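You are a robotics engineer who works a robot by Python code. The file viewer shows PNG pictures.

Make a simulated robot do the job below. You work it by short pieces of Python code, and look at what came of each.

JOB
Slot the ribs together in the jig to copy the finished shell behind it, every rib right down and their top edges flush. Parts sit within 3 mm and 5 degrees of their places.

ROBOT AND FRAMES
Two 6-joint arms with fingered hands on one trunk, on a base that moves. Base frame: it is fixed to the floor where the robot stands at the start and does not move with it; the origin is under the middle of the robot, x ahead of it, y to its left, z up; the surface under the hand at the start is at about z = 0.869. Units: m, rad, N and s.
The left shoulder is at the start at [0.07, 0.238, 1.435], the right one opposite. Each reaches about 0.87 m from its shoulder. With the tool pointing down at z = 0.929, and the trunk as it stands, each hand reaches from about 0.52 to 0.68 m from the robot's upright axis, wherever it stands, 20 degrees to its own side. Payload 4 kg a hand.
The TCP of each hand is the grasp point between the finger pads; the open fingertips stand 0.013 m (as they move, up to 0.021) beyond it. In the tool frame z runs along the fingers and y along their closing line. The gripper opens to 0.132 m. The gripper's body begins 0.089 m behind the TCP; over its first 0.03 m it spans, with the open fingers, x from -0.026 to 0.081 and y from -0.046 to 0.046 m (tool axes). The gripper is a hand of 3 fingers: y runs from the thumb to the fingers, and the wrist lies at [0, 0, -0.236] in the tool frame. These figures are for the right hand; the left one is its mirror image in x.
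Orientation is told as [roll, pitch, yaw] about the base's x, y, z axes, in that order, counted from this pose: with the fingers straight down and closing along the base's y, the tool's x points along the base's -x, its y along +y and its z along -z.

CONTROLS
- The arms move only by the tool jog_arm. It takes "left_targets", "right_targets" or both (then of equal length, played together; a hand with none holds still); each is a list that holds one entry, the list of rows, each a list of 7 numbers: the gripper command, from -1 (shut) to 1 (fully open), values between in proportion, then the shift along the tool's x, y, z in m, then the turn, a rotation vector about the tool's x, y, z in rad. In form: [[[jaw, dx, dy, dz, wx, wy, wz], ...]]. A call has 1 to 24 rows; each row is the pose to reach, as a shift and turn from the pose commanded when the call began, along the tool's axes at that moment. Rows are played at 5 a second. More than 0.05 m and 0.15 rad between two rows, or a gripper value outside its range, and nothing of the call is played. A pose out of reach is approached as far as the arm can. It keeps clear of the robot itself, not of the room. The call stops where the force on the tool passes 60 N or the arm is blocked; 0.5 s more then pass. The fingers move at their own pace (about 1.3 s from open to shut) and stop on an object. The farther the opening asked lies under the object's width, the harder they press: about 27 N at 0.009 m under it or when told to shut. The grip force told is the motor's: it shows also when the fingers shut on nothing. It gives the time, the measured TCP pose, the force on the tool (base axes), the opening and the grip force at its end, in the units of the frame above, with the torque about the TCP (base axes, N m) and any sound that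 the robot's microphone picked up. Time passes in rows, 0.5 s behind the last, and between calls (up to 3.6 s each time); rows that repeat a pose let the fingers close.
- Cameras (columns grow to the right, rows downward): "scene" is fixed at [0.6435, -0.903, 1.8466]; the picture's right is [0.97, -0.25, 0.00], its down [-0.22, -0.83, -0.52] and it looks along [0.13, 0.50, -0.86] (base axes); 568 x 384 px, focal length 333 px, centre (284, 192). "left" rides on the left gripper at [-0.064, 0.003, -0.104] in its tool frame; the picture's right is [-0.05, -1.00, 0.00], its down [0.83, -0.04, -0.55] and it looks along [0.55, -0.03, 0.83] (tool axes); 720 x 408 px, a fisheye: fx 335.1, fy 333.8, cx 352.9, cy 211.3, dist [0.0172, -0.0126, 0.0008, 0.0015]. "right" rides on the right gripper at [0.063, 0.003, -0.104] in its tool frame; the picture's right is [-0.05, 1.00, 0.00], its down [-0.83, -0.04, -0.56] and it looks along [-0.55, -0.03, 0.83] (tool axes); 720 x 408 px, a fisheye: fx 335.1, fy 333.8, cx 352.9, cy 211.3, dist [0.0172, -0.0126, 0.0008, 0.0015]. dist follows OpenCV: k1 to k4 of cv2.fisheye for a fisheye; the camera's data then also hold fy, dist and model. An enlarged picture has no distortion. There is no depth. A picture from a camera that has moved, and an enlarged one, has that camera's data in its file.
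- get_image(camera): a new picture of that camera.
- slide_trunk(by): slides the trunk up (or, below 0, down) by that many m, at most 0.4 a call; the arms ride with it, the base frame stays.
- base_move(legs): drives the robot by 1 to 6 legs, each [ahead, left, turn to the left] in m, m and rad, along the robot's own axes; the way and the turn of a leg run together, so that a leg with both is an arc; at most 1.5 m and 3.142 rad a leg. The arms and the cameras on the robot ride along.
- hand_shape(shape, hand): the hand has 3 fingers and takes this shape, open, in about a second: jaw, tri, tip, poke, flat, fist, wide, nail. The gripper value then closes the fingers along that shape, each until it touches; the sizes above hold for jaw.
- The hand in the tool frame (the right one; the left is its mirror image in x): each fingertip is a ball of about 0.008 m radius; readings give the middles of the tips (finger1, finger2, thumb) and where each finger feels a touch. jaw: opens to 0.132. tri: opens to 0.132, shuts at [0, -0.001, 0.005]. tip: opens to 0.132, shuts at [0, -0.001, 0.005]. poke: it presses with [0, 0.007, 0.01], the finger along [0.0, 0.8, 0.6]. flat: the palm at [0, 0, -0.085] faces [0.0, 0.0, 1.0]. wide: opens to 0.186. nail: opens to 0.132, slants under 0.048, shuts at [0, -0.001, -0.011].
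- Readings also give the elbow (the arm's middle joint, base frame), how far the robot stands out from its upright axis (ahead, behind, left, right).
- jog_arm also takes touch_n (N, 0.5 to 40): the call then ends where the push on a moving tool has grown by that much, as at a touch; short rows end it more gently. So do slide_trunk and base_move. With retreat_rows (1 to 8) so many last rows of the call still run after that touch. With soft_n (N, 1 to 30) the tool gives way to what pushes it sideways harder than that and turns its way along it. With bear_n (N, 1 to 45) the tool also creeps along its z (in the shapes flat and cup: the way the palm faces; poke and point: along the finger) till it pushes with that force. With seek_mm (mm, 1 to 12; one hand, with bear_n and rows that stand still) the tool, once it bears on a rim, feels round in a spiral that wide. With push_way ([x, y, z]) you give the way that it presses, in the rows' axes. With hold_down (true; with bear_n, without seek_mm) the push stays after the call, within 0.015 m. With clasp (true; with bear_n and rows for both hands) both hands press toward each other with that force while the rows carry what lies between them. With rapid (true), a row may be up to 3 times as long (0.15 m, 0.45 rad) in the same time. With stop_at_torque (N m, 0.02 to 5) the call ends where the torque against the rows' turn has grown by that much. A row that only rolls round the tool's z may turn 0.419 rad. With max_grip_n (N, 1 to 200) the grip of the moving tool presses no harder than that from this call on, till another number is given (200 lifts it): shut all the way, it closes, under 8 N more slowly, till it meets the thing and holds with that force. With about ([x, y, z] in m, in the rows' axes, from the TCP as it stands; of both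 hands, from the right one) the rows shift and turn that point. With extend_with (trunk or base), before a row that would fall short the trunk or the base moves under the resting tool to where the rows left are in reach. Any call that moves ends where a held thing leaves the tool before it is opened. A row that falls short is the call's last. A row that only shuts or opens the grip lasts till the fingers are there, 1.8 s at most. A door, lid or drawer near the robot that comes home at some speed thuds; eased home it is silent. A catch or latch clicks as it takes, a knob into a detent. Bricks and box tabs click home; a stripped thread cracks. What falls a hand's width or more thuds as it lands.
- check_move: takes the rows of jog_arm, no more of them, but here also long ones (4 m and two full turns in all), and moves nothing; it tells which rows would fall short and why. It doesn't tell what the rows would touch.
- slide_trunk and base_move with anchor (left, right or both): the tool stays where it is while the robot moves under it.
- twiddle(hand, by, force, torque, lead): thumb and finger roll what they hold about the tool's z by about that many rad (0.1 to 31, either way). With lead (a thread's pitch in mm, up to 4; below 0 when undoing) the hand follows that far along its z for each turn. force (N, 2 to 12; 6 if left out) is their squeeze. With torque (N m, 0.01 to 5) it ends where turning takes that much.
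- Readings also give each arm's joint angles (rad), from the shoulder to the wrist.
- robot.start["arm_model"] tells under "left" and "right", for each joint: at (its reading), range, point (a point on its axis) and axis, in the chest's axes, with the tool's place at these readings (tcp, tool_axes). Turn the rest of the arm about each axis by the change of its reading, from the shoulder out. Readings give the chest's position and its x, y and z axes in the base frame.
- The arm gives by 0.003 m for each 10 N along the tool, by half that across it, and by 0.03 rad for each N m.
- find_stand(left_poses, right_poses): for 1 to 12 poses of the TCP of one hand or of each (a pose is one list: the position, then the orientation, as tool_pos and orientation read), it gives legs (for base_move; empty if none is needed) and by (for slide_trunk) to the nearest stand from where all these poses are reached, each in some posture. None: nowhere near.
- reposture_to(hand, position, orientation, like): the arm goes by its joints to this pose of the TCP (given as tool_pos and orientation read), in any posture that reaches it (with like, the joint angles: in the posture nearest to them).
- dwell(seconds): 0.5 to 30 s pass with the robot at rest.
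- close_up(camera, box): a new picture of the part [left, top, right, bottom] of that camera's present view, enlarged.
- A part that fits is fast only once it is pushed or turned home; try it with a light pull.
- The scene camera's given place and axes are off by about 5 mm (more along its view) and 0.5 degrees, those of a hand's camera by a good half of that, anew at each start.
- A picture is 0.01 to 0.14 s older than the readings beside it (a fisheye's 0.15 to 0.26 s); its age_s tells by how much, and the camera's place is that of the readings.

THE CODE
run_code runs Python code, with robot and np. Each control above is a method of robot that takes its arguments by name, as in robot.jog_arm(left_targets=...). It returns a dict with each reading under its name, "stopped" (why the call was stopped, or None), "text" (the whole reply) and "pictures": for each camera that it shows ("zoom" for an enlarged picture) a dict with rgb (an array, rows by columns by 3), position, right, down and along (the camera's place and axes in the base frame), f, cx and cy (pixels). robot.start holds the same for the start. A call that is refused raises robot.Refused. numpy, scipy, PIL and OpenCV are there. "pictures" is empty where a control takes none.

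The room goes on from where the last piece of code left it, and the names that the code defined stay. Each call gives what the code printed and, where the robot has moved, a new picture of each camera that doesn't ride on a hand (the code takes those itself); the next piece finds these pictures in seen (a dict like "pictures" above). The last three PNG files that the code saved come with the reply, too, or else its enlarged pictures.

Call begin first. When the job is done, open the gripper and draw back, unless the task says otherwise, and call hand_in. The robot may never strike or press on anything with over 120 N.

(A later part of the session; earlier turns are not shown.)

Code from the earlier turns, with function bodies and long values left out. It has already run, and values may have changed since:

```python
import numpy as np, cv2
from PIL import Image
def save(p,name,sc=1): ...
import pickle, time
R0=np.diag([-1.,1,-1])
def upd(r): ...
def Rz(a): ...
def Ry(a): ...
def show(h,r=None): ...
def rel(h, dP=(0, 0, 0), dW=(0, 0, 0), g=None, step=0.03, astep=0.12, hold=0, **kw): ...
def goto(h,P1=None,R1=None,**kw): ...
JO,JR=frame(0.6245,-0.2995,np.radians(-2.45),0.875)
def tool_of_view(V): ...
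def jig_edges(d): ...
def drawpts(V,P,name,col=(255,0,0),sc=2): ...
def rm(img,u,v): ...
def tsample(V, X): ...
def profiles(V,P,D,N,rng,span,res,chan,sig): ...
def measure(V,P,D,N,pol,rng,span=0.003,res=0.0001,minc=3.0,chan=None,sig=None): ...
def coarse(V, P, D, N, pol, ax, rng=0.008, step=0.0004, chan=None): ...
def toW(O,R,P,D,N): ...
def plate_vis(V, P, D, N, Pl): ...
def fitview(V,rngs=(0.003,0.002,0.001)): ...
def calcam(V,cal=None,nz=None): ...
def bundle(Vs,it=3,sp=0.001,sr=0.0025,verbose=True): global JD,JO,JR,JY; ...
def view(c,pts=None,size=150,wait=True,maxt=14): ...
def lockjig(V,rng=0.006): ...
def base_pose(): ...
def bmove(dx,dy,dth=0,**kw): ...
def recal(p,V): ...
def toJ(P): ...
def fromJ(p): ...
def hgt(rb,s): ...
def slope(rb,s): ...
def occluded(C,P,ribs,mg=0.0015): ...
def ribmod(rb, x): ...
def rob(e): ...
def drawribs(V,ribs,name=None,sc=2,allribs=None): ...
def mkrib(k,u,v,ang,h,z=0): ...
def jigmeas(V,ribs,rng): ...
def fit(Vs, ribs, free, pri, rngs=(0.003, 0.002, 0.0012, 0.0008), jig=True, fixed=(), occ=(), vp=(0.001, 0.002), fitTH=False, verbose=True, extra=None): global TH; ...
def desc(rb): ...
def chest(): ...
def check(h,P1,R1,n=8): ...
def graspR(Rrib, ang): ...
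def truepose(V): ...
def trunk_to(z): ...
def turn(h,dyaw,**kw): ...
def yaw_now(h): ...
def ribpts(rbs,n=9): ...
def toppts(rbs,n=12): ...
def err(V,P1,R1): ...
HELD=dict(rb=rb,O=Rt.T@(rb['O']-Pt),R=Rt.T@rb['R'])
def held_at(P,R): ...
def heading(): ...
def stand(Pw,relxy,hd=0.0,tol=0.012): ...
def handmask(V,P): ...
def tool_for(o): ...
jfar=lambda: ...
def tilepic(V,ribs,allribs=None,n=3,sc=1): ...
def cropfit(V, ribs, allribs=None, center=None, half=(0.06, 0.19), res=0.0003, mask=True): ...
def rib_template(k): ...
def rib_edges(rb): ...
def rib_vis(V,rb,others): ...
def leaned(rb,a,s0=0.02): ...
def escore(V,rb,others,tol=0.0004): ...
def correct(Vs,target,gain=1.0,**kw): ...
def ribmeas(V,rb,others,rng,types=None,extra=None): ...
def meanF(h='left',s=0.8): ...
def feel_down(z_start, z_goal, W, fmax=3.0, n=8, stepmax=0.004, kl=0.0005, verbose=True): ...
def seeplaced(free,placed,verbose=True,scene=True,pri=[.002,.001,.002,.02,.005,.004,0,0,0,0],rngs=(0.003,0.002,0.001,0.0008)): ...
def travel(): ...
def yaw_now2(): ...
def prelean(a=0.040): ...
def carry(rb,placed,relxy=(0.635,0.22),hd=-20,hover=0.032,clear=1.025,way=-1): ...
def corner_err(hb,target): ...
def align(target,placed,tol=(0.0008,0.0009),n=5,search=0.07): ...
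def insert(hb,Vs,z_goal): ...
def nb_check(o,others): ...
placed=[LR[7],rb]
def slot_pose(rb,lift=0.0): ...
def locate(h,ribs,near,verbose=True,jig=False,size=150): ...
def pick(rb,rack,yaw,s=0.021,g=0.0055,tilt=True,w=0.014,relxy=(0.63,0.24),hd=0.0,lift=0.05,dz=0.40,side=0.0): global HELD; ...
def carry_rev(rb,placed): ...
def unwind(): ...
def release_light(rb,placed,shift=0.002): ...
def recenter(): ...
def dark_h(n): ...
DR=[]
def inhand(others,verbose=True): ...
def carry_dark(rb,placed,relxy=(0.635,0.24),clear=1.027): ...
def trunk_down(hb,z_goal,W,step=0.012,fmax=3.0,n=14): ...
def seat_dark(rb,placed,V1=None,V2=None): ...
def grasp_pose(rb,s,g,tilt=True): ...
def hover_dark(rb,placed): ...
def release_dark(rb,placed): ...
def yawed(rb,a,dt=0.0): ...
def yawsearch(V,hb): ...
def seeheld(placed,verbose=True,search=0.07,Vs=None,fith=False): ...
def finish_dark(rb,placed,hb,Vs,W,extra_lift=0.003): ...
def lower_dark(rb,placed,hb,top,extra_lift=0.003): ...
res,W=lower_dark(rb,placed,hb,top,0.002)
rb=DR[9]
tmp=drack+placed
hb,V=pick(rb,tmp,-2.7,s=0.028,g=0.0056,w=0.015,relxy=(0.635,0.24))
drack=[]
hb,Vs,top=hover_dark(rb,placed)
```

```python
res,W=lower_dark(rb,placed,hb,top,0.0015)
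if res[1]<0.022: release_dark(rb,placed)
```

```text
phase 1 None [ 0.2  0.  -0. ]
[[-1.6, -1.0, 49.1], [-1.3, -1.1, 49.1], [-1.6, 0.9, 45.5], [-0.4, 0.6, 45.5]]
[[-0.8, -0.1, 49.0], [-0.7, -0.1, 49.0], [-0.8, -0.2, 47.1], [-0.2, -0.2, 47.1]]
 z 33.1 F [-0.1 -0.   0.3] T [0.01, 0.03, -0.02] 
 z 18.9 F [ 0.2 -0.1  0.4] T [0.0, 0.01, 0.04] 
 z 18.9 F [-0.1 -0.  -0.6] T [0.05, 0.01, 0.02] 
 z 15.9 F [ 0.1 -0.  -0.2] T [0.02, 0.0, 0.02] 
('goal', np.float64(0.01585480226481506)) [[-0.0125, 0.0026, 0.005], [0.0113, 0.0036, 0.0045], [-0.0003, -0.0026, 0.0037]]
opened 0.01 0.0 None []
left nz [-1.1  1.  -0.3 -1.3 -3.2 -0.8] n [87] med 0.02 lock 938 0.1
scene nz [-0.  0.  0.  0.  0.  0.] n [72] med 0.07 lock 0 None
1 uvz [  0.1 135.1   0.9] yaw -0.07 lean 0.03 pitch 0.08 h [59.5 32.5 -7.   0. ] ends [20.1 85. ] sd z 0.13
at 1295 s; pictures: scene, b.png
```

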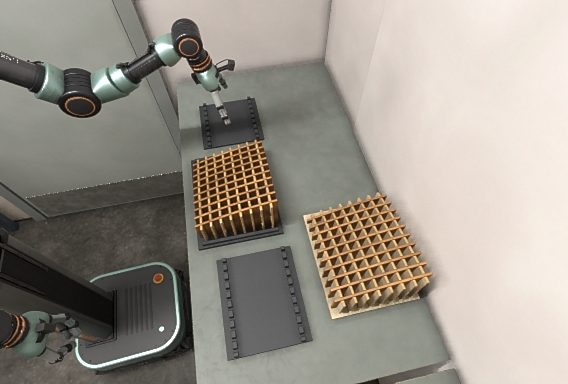

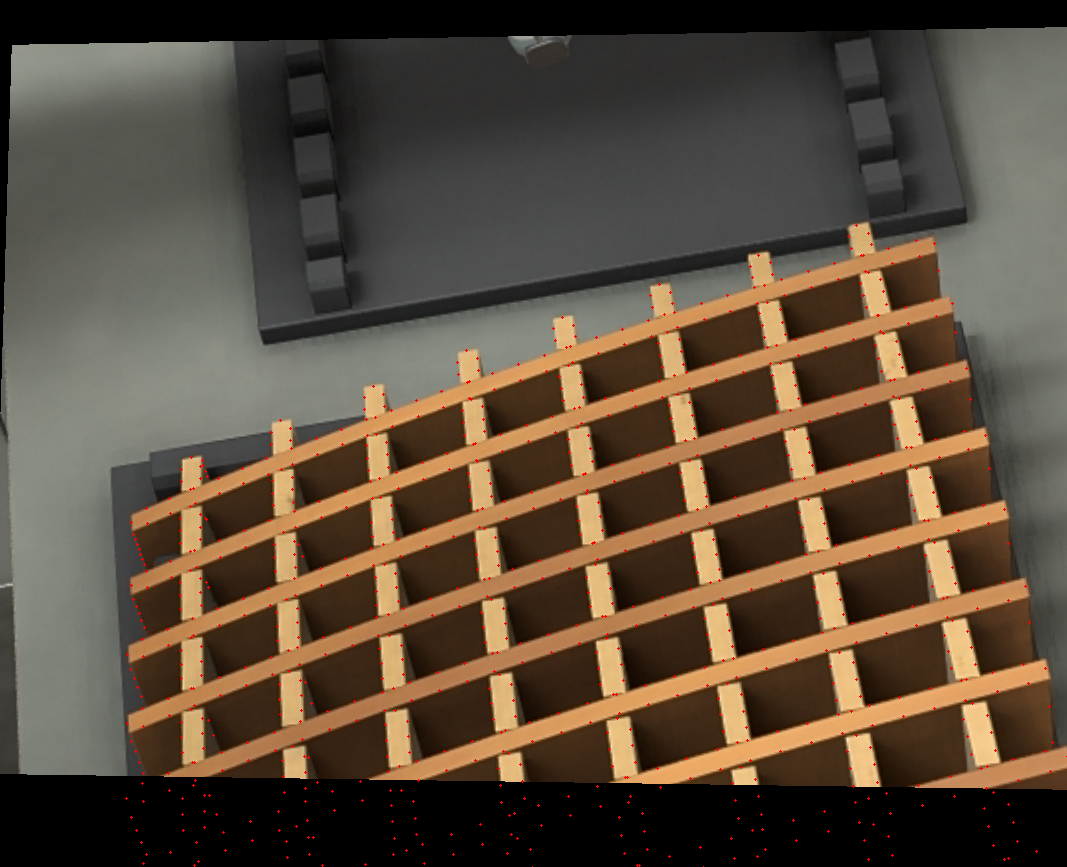

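```python
VF=[]
r=goto('left',fromJ([0.02,0.13,0.21]),Rz(np.radians(55))@R0); show('left'); VF.append(view('left',toppts(placed),size=160,maxt=10))
r=goto('left',fromJ([0.02,0.10,0.23]),Rz(np.radians(-30))@R0)
stand(fromJ([0,-0.02,0]),(0.635,0.24),0.0)
r=goto('left',fromJ([0.02,-0.10,0.23]),Rz(np.radians(-100))@R0); show('left'); VF.append(view('left',toppts(placed),size=160,maxt=10))
r=goto('left',fromJ([-0.10,0.0,0.19]),Ry(np.radians(-8))@Rz(np.radians(-182.7))@R0); show('left'); VF.append(view('left',np.vstack([toppts(placed),jfar()]),size=160,maxt=10))
t0=time.time()
X,sd=fit(VF,placed,placed,[.001,.001,.002,.005,.008,.003,0,0,0,0],rngs=(0.003,0.0015,0.0008),vp=(0.0015,0.003))
for o in sorted(placed,key=lambda o:(o['k'],o['n'])): print(o['k'],o['n'],desc(o)[:64],' off',np.round((toJ(o['O'])-toJ(slot_pose(o)['O']))*1000,1))
Ls=sorted([o for o in placed if o['k']=='L'],key=lambda o:o['n']); Ds=sorted([o for o in placed if o['k']=='D'],key=lambda o:o['n'])
topz=lambda o,s:(o['O']+o['R']@[s,0,hgt(o,s)])[2]
step=np.array([[topz(d,(l['n']-4.5)*0.03)-topz(l,(d['n']-5.5)*0.03) for l in Ls] for d in Ds])*1000
print('step at crossings, mm'); print(np.round(step,1))
save(VF[2]['base'],'a.png',2); save(VF[0]['base'],'b.png',2)
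```

```text
left pos [ 0.6538 -0.1642  1.0799] ori [-0.003  0.     0.962] F [0.1 0.1 1. ] T [-0.01 -0.01  0.  ] w 0.1318 gf 0.0 stop None t 1297.8
base [-0.0145, -0.5514, 0.001] chest [-0.0112, -0.5511, 1.4893] stop None
left pos [ 0.6438 -0.3913  1.0996] ori [-0.003  0.    -1.745] F [-0.3  0.7  0. ] T [0.   0.02 0.  ] w 0.1318 gf 0.1 stop None t 1306.5
left pos [ 0.5266 -0.2862  1.0611] ori [-0.008  0.14   3.091] F [-0.1 -0.1 -0.4] T [ 0.01  0.   -0.05] w 0.1318 gf 0.0 stop None t 1310.2
left nz [ 1.2  1.  -0.2 -2.  -1.6 -0.9] n [34, 53, 64, 79, 85, 94, 94, 97, 37, 42, 47, 51, 55, 57, 70, 74, 79, 86] med 0.03 lock 50 0.18
left nz [ 0.5  0.   0.8 -0.4  0.1 -1.5] n [102, 98, 85, 83, 88, 99, 103, 98, 66, 70, 67, 66, 68, 66, 66, 65, 67, 67] med 0.04 lock 36 0.17
left nz [ 0.  -0.1  0.8  1.4 -0.6 -0.4] n [80, 81, 84, 82, 80, 85, 95, 106, 30, 73, 82, 64, 62, 62, 65, 82, 77, 81] med 0.05 lock 28 0.06
D 1 uvz [ -0.2 134.7   1. ] yaw -0.07 lean 0.03 pitch 0.03 h [59.5 3  off [-0.2 -0.4  0.3]
D 2 uvz [ -0.1 104.7   1. ] yaw -0.02 lean 0.01 pitch 0.05 h [68.  3  off [-0.1 -0.4  0.3]
D 3 uvz [-0.4 74.5  0.9] yaw 0.01 lean -0.05 pitch 0.06 h [75.9 32.5  off [-0.4 -0.6  0.2]
D 4 uvz [-0.2 44.9  0.9] yaw -0.03 lean 0.04 pitch 0.07 h [83.3 32.5  off [-0.2 -0.2  0.2]
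D 5 uvz [-0.1 14.9  1. ] yaw -0.06 lean 0.07 pitch 0.04 h [90.2 32.5  off [-0.1 -0.2  0.3]
D 6 uvz [ -0.  -15.6   1. ] yaw -0.04 lean -0.09 pitch 0.04 h [96.5   off [-0.  -0.7  0.3]
D 7 uvz [ -0.2 -45.1   1. ] yaw -0.03 lean 0.05 pitch 0.05 h [102.2   off [-0.2 -0.2  0.3]
D 8 uvz [ -0.3 -74.9   1. ] yaw 0.06 lean 0.24 pitch 0.06 h [107.5    off [-0.3  0.   0.3]
D 9 uvz [  -0.2 -105.3    1. ] yaw 0.09 lean 0.03 pitch 0.07 h [112.  off [-0.2 -0.4  0.3]
D 10 uvz [  -0.2 -135.4    0.9] yaw 0.03 lean 0.01 pitch 0.07 h [116.  off [-0.2 -0.5  0.2]
L 1 uvz [-105.1   -0.4    0.9] yaw -89.96 lean 0.09 pitch -0.03 h [6  off [-0.1 -0.5  0.2]
L 2 uvz [-75.   -0.5   0.9] yaw -89.95 lean 0.10 pitch -0.05 h [71.5  off [-0.  -0.6  0.2]
L 3 uvz [-45.1  -0.6   0.9] yaw -89.96 lean 0.09 pitch -0.06 h [80.9  off [-0.1 -0.7  0.2]
L 4 uvz [-15.1  -0.7   1. ] yaw -89.98 lean 0.07 pitch -0.06 h [89.5  off [-0.1 -0.8  0.3]
L 5 uvz [15.  -0.6  1.1] yaw -89.95 lean 0.13 pitch -0.06 h [97.2 32  off [ 0.  -0.7  0.4]
L 6 uvz [44.9 -0.6  1. ] yaw -89.95 lean 0.02 pitch -0.06 h [104.3    off [-0.1 -0.7  0.3]
L 7 uvz [74.9 -0.6  1. ] yaw -89.99 lean 0.03 pitch -0.06 h [110.5    off [-0.1 -0.7  0.3]
L 8 uvz [104.9  -0.6   1.1] yaw -90.01 lean 0.07 pitch -0.05 h [115.  off [-0.1 -0.7  0.4]
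step at crossings, mm
[[-0.1 -0.1 -0.2 -0.2 -0.2 -0.2 -0.2 -0.2]
 [-0.1 -0.2 -0.2 -0.2 -0.2 -0.2 -0.2 -0.2]
 [-0.2 -0.2 -0.3 -0.3 -0.2 -0.2 -0.2 -0.2]
 [-0.2 -0.2 -0.2 -0.2 -0.2 -0.1 -0.2 -0.1]
 [-0.1 -0.1 -0.1 -0.1 -0.1 -0.1 -0.1 -0.2]
 [-0.  -0.  -0.  -0.1 -0.1 -0.1 -0.1 -0.1]
 [-0.1 -0.1 -0.1 -0.1 -0.1 -0.1 -0.1 -0.1]
 [-0.1 -0.1 -0.  -0.  -0.  -0.  -0.  -0. ]
 [-0.1 -0.  -0.  -0.  -0.   0.  -0.  -0. ]
 [-0.1 -0.  -0.  -0.   0.   0.   0.   0. ]]
at 1311 s; pictures: scene, a.png, b.png
```

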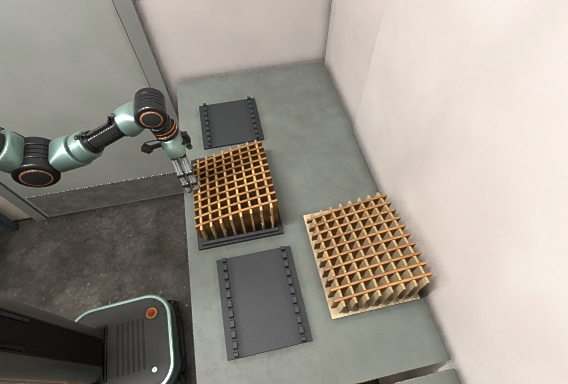

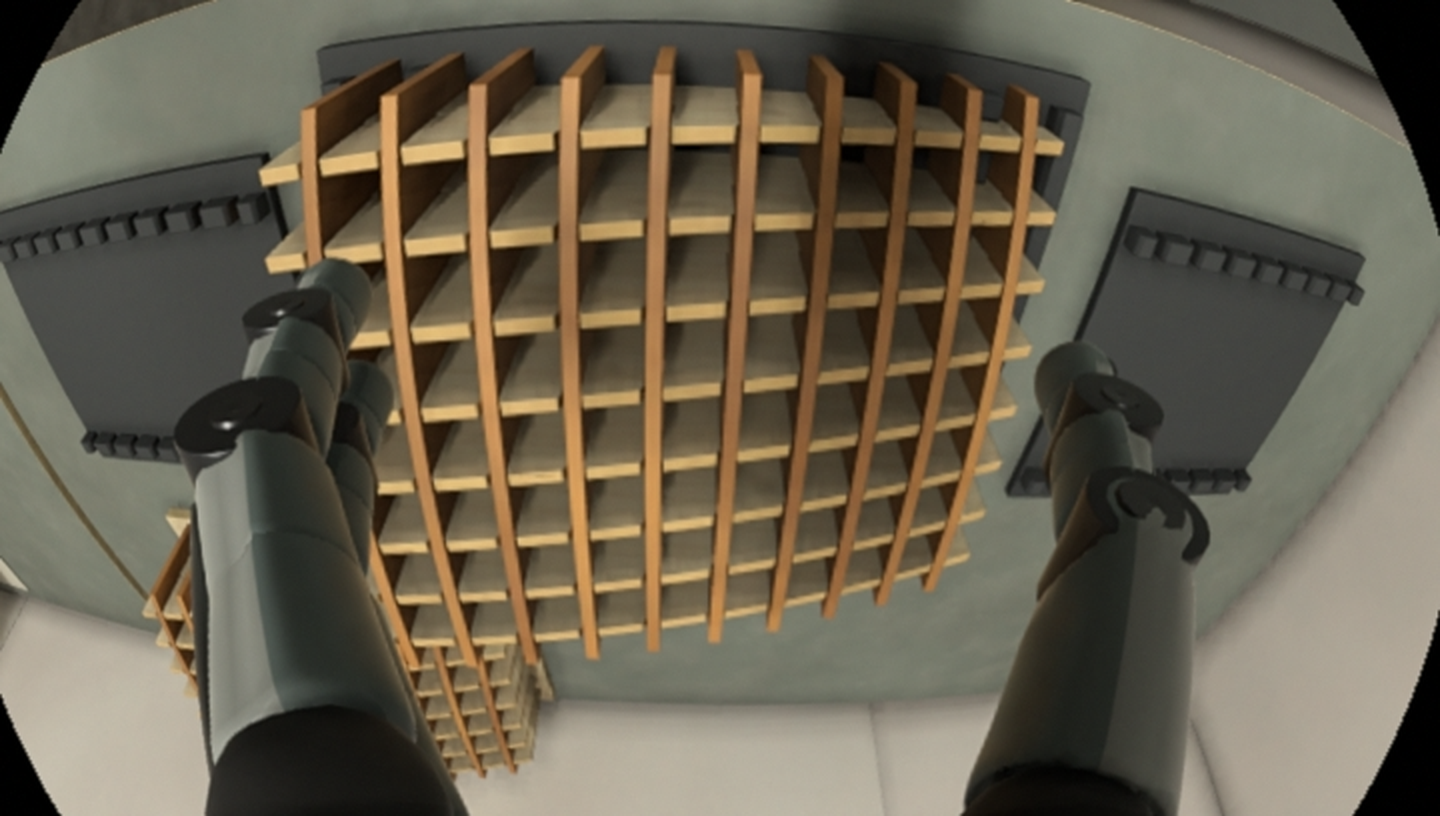

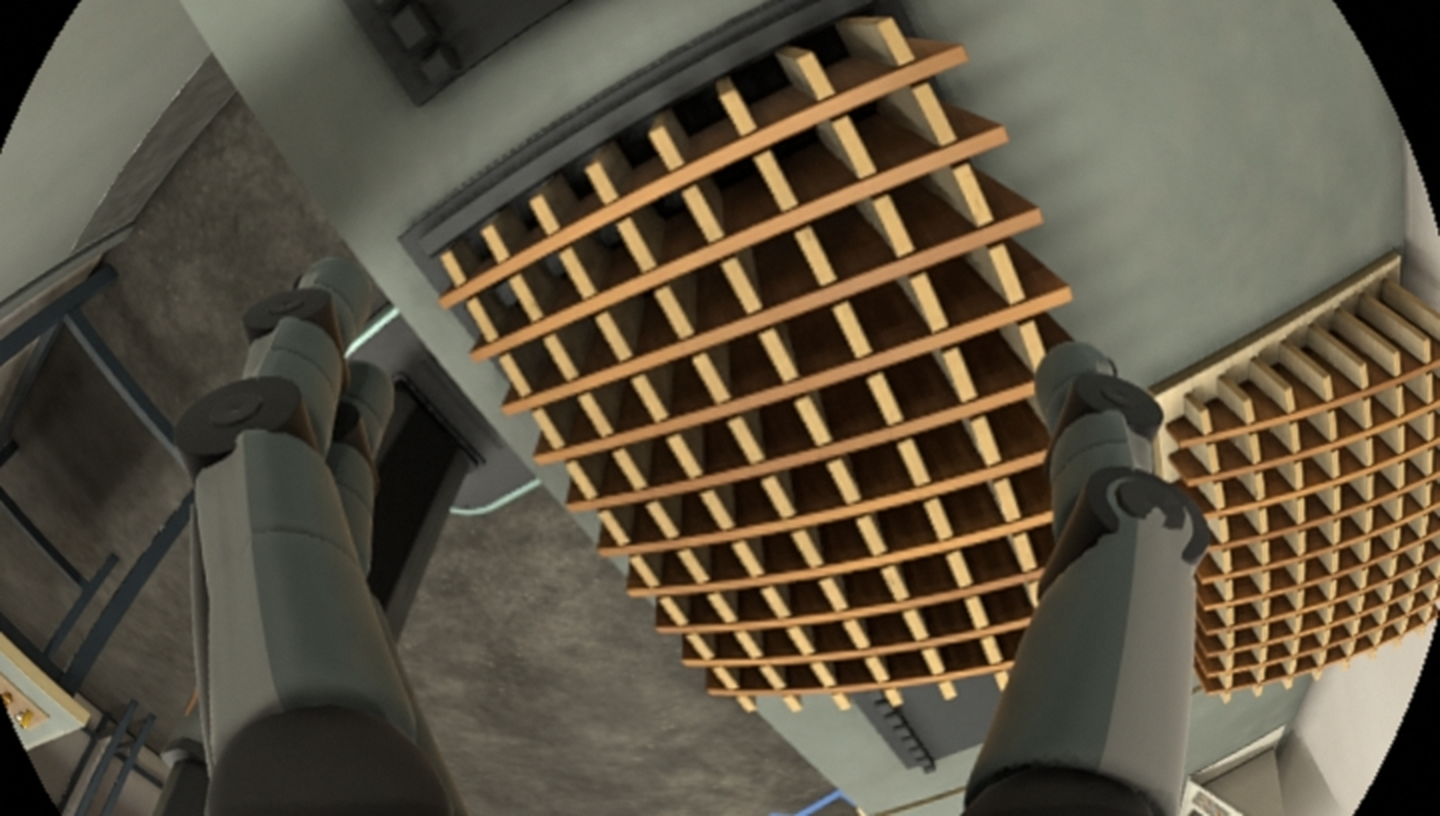

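```python
r=rel('left',(0.02,0,0.03),g=1,hold=1); r=bmove(-0.20,0.10); r=rel('right',g=1,hold=7); show('left'); show('right')
upd(robot.dwell(seconds=2))
MO=np.array([0.341,-0.293,-0.002])
mod=[dict(o,O=slot_pose(o)['O']+JR@MO-[0,0,0.0007],R=slot_pose(o)['R']) for o in placed]
Va=view('scene',ribpts(placed),wait=False); Vb=view('scene',ribpts(mod),wait=False)
ED=[rib_edges(o) for o in mod]; vis=[rib_vis(Vb,o,[x for x in mod if x is not o]) for o in mod]
P=np.vstack([e[0][k] for e,k in zip(ED,vis)]); D=np.vstack([e[1][k] for e,k in zip(ED,vis)]); N=np.vstack([e[2][k] for e,k in zip(ED,vis)])
s,q=coarse(Vb,P[::3],D[::3],N[::3],0,[JR[:,0],JR[:,1]],0.005,chan=(0.7,0.3,0)); print(s,q)
for o in mod: o['O']=o['O']+s
ok,rc,off,b=measure(Vb,P+s,D,N,0,0.002,chan=(0.7,0.3,0),minc=5); print('model edges off, mm: median %.2f, 90%% %.2f'%(np.median(np.abs(off[ok]))*1000,np.percentile(np.abs(off[ok]),90)*1000))
Image.fromarray(np.hstack([cropfit(Va,placed,center=fromJ([0,0,0.06]),half=(0.19,0.19),res=0.00045,mask=False),cropfit(Vb,mod,center=fromJ(MO+[0,0,0.06]),half=(0.19,0.19),res=0.00045,mask=False)])).save('a.png')
```

```text
base [-0.2103, -0.4517, -0.002] chest [-0.2126, -0.4504, 1.49] stop None
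left pos [ 0.3465 -0.1884  1.091 ] ori [-0.008  0.14   3.091] F [-0.2  0.2  0.3] T [0.02 0.01 0.  ] w 0.1318 gf 0.0 stop None t 1317.2
right pos [-0.0556 -0.7194  0.9937] ori [-0.004 -0.173 -0.008] F [-0.3  0.9  0.5] T [-0.04  0.01  0.02] w 0.1306 gf 0.0 stop None t 1317.2
[0.0007 0.0014 0.    ] 2.063508816380204
model edges off, mm: median 0.46, 90% 1.00
at 1319 s; pictures: scene, a.png
```

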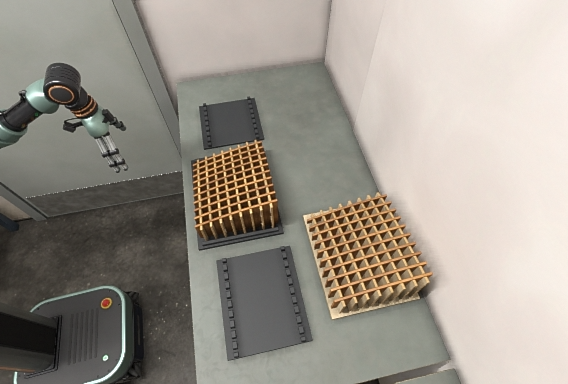

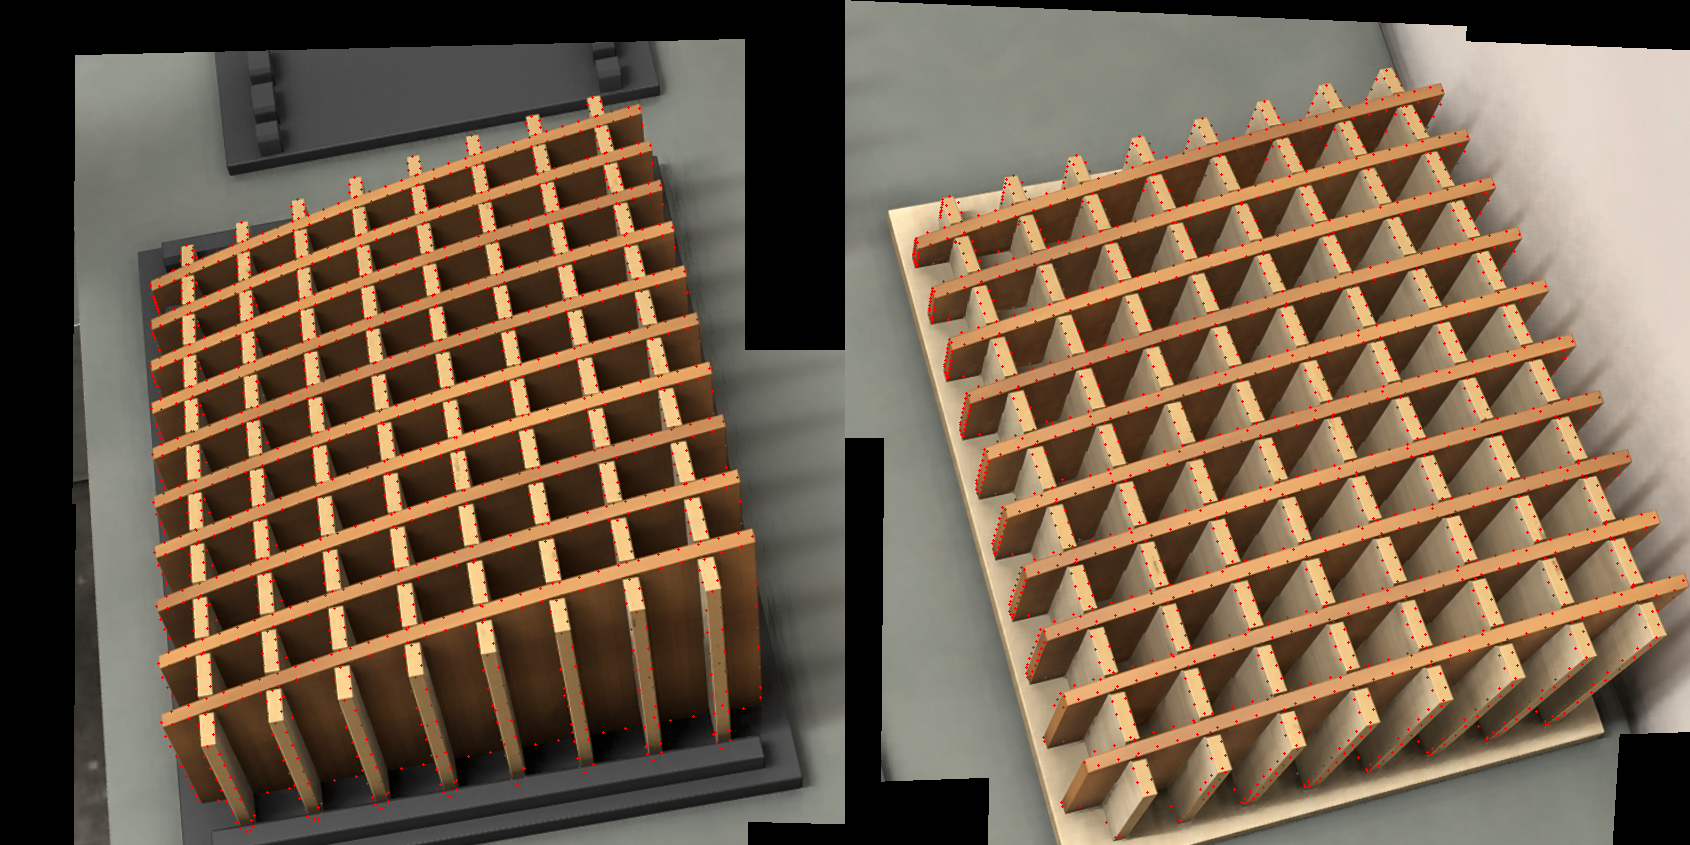

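Request:
hand_in()

```text
Handed in.
```

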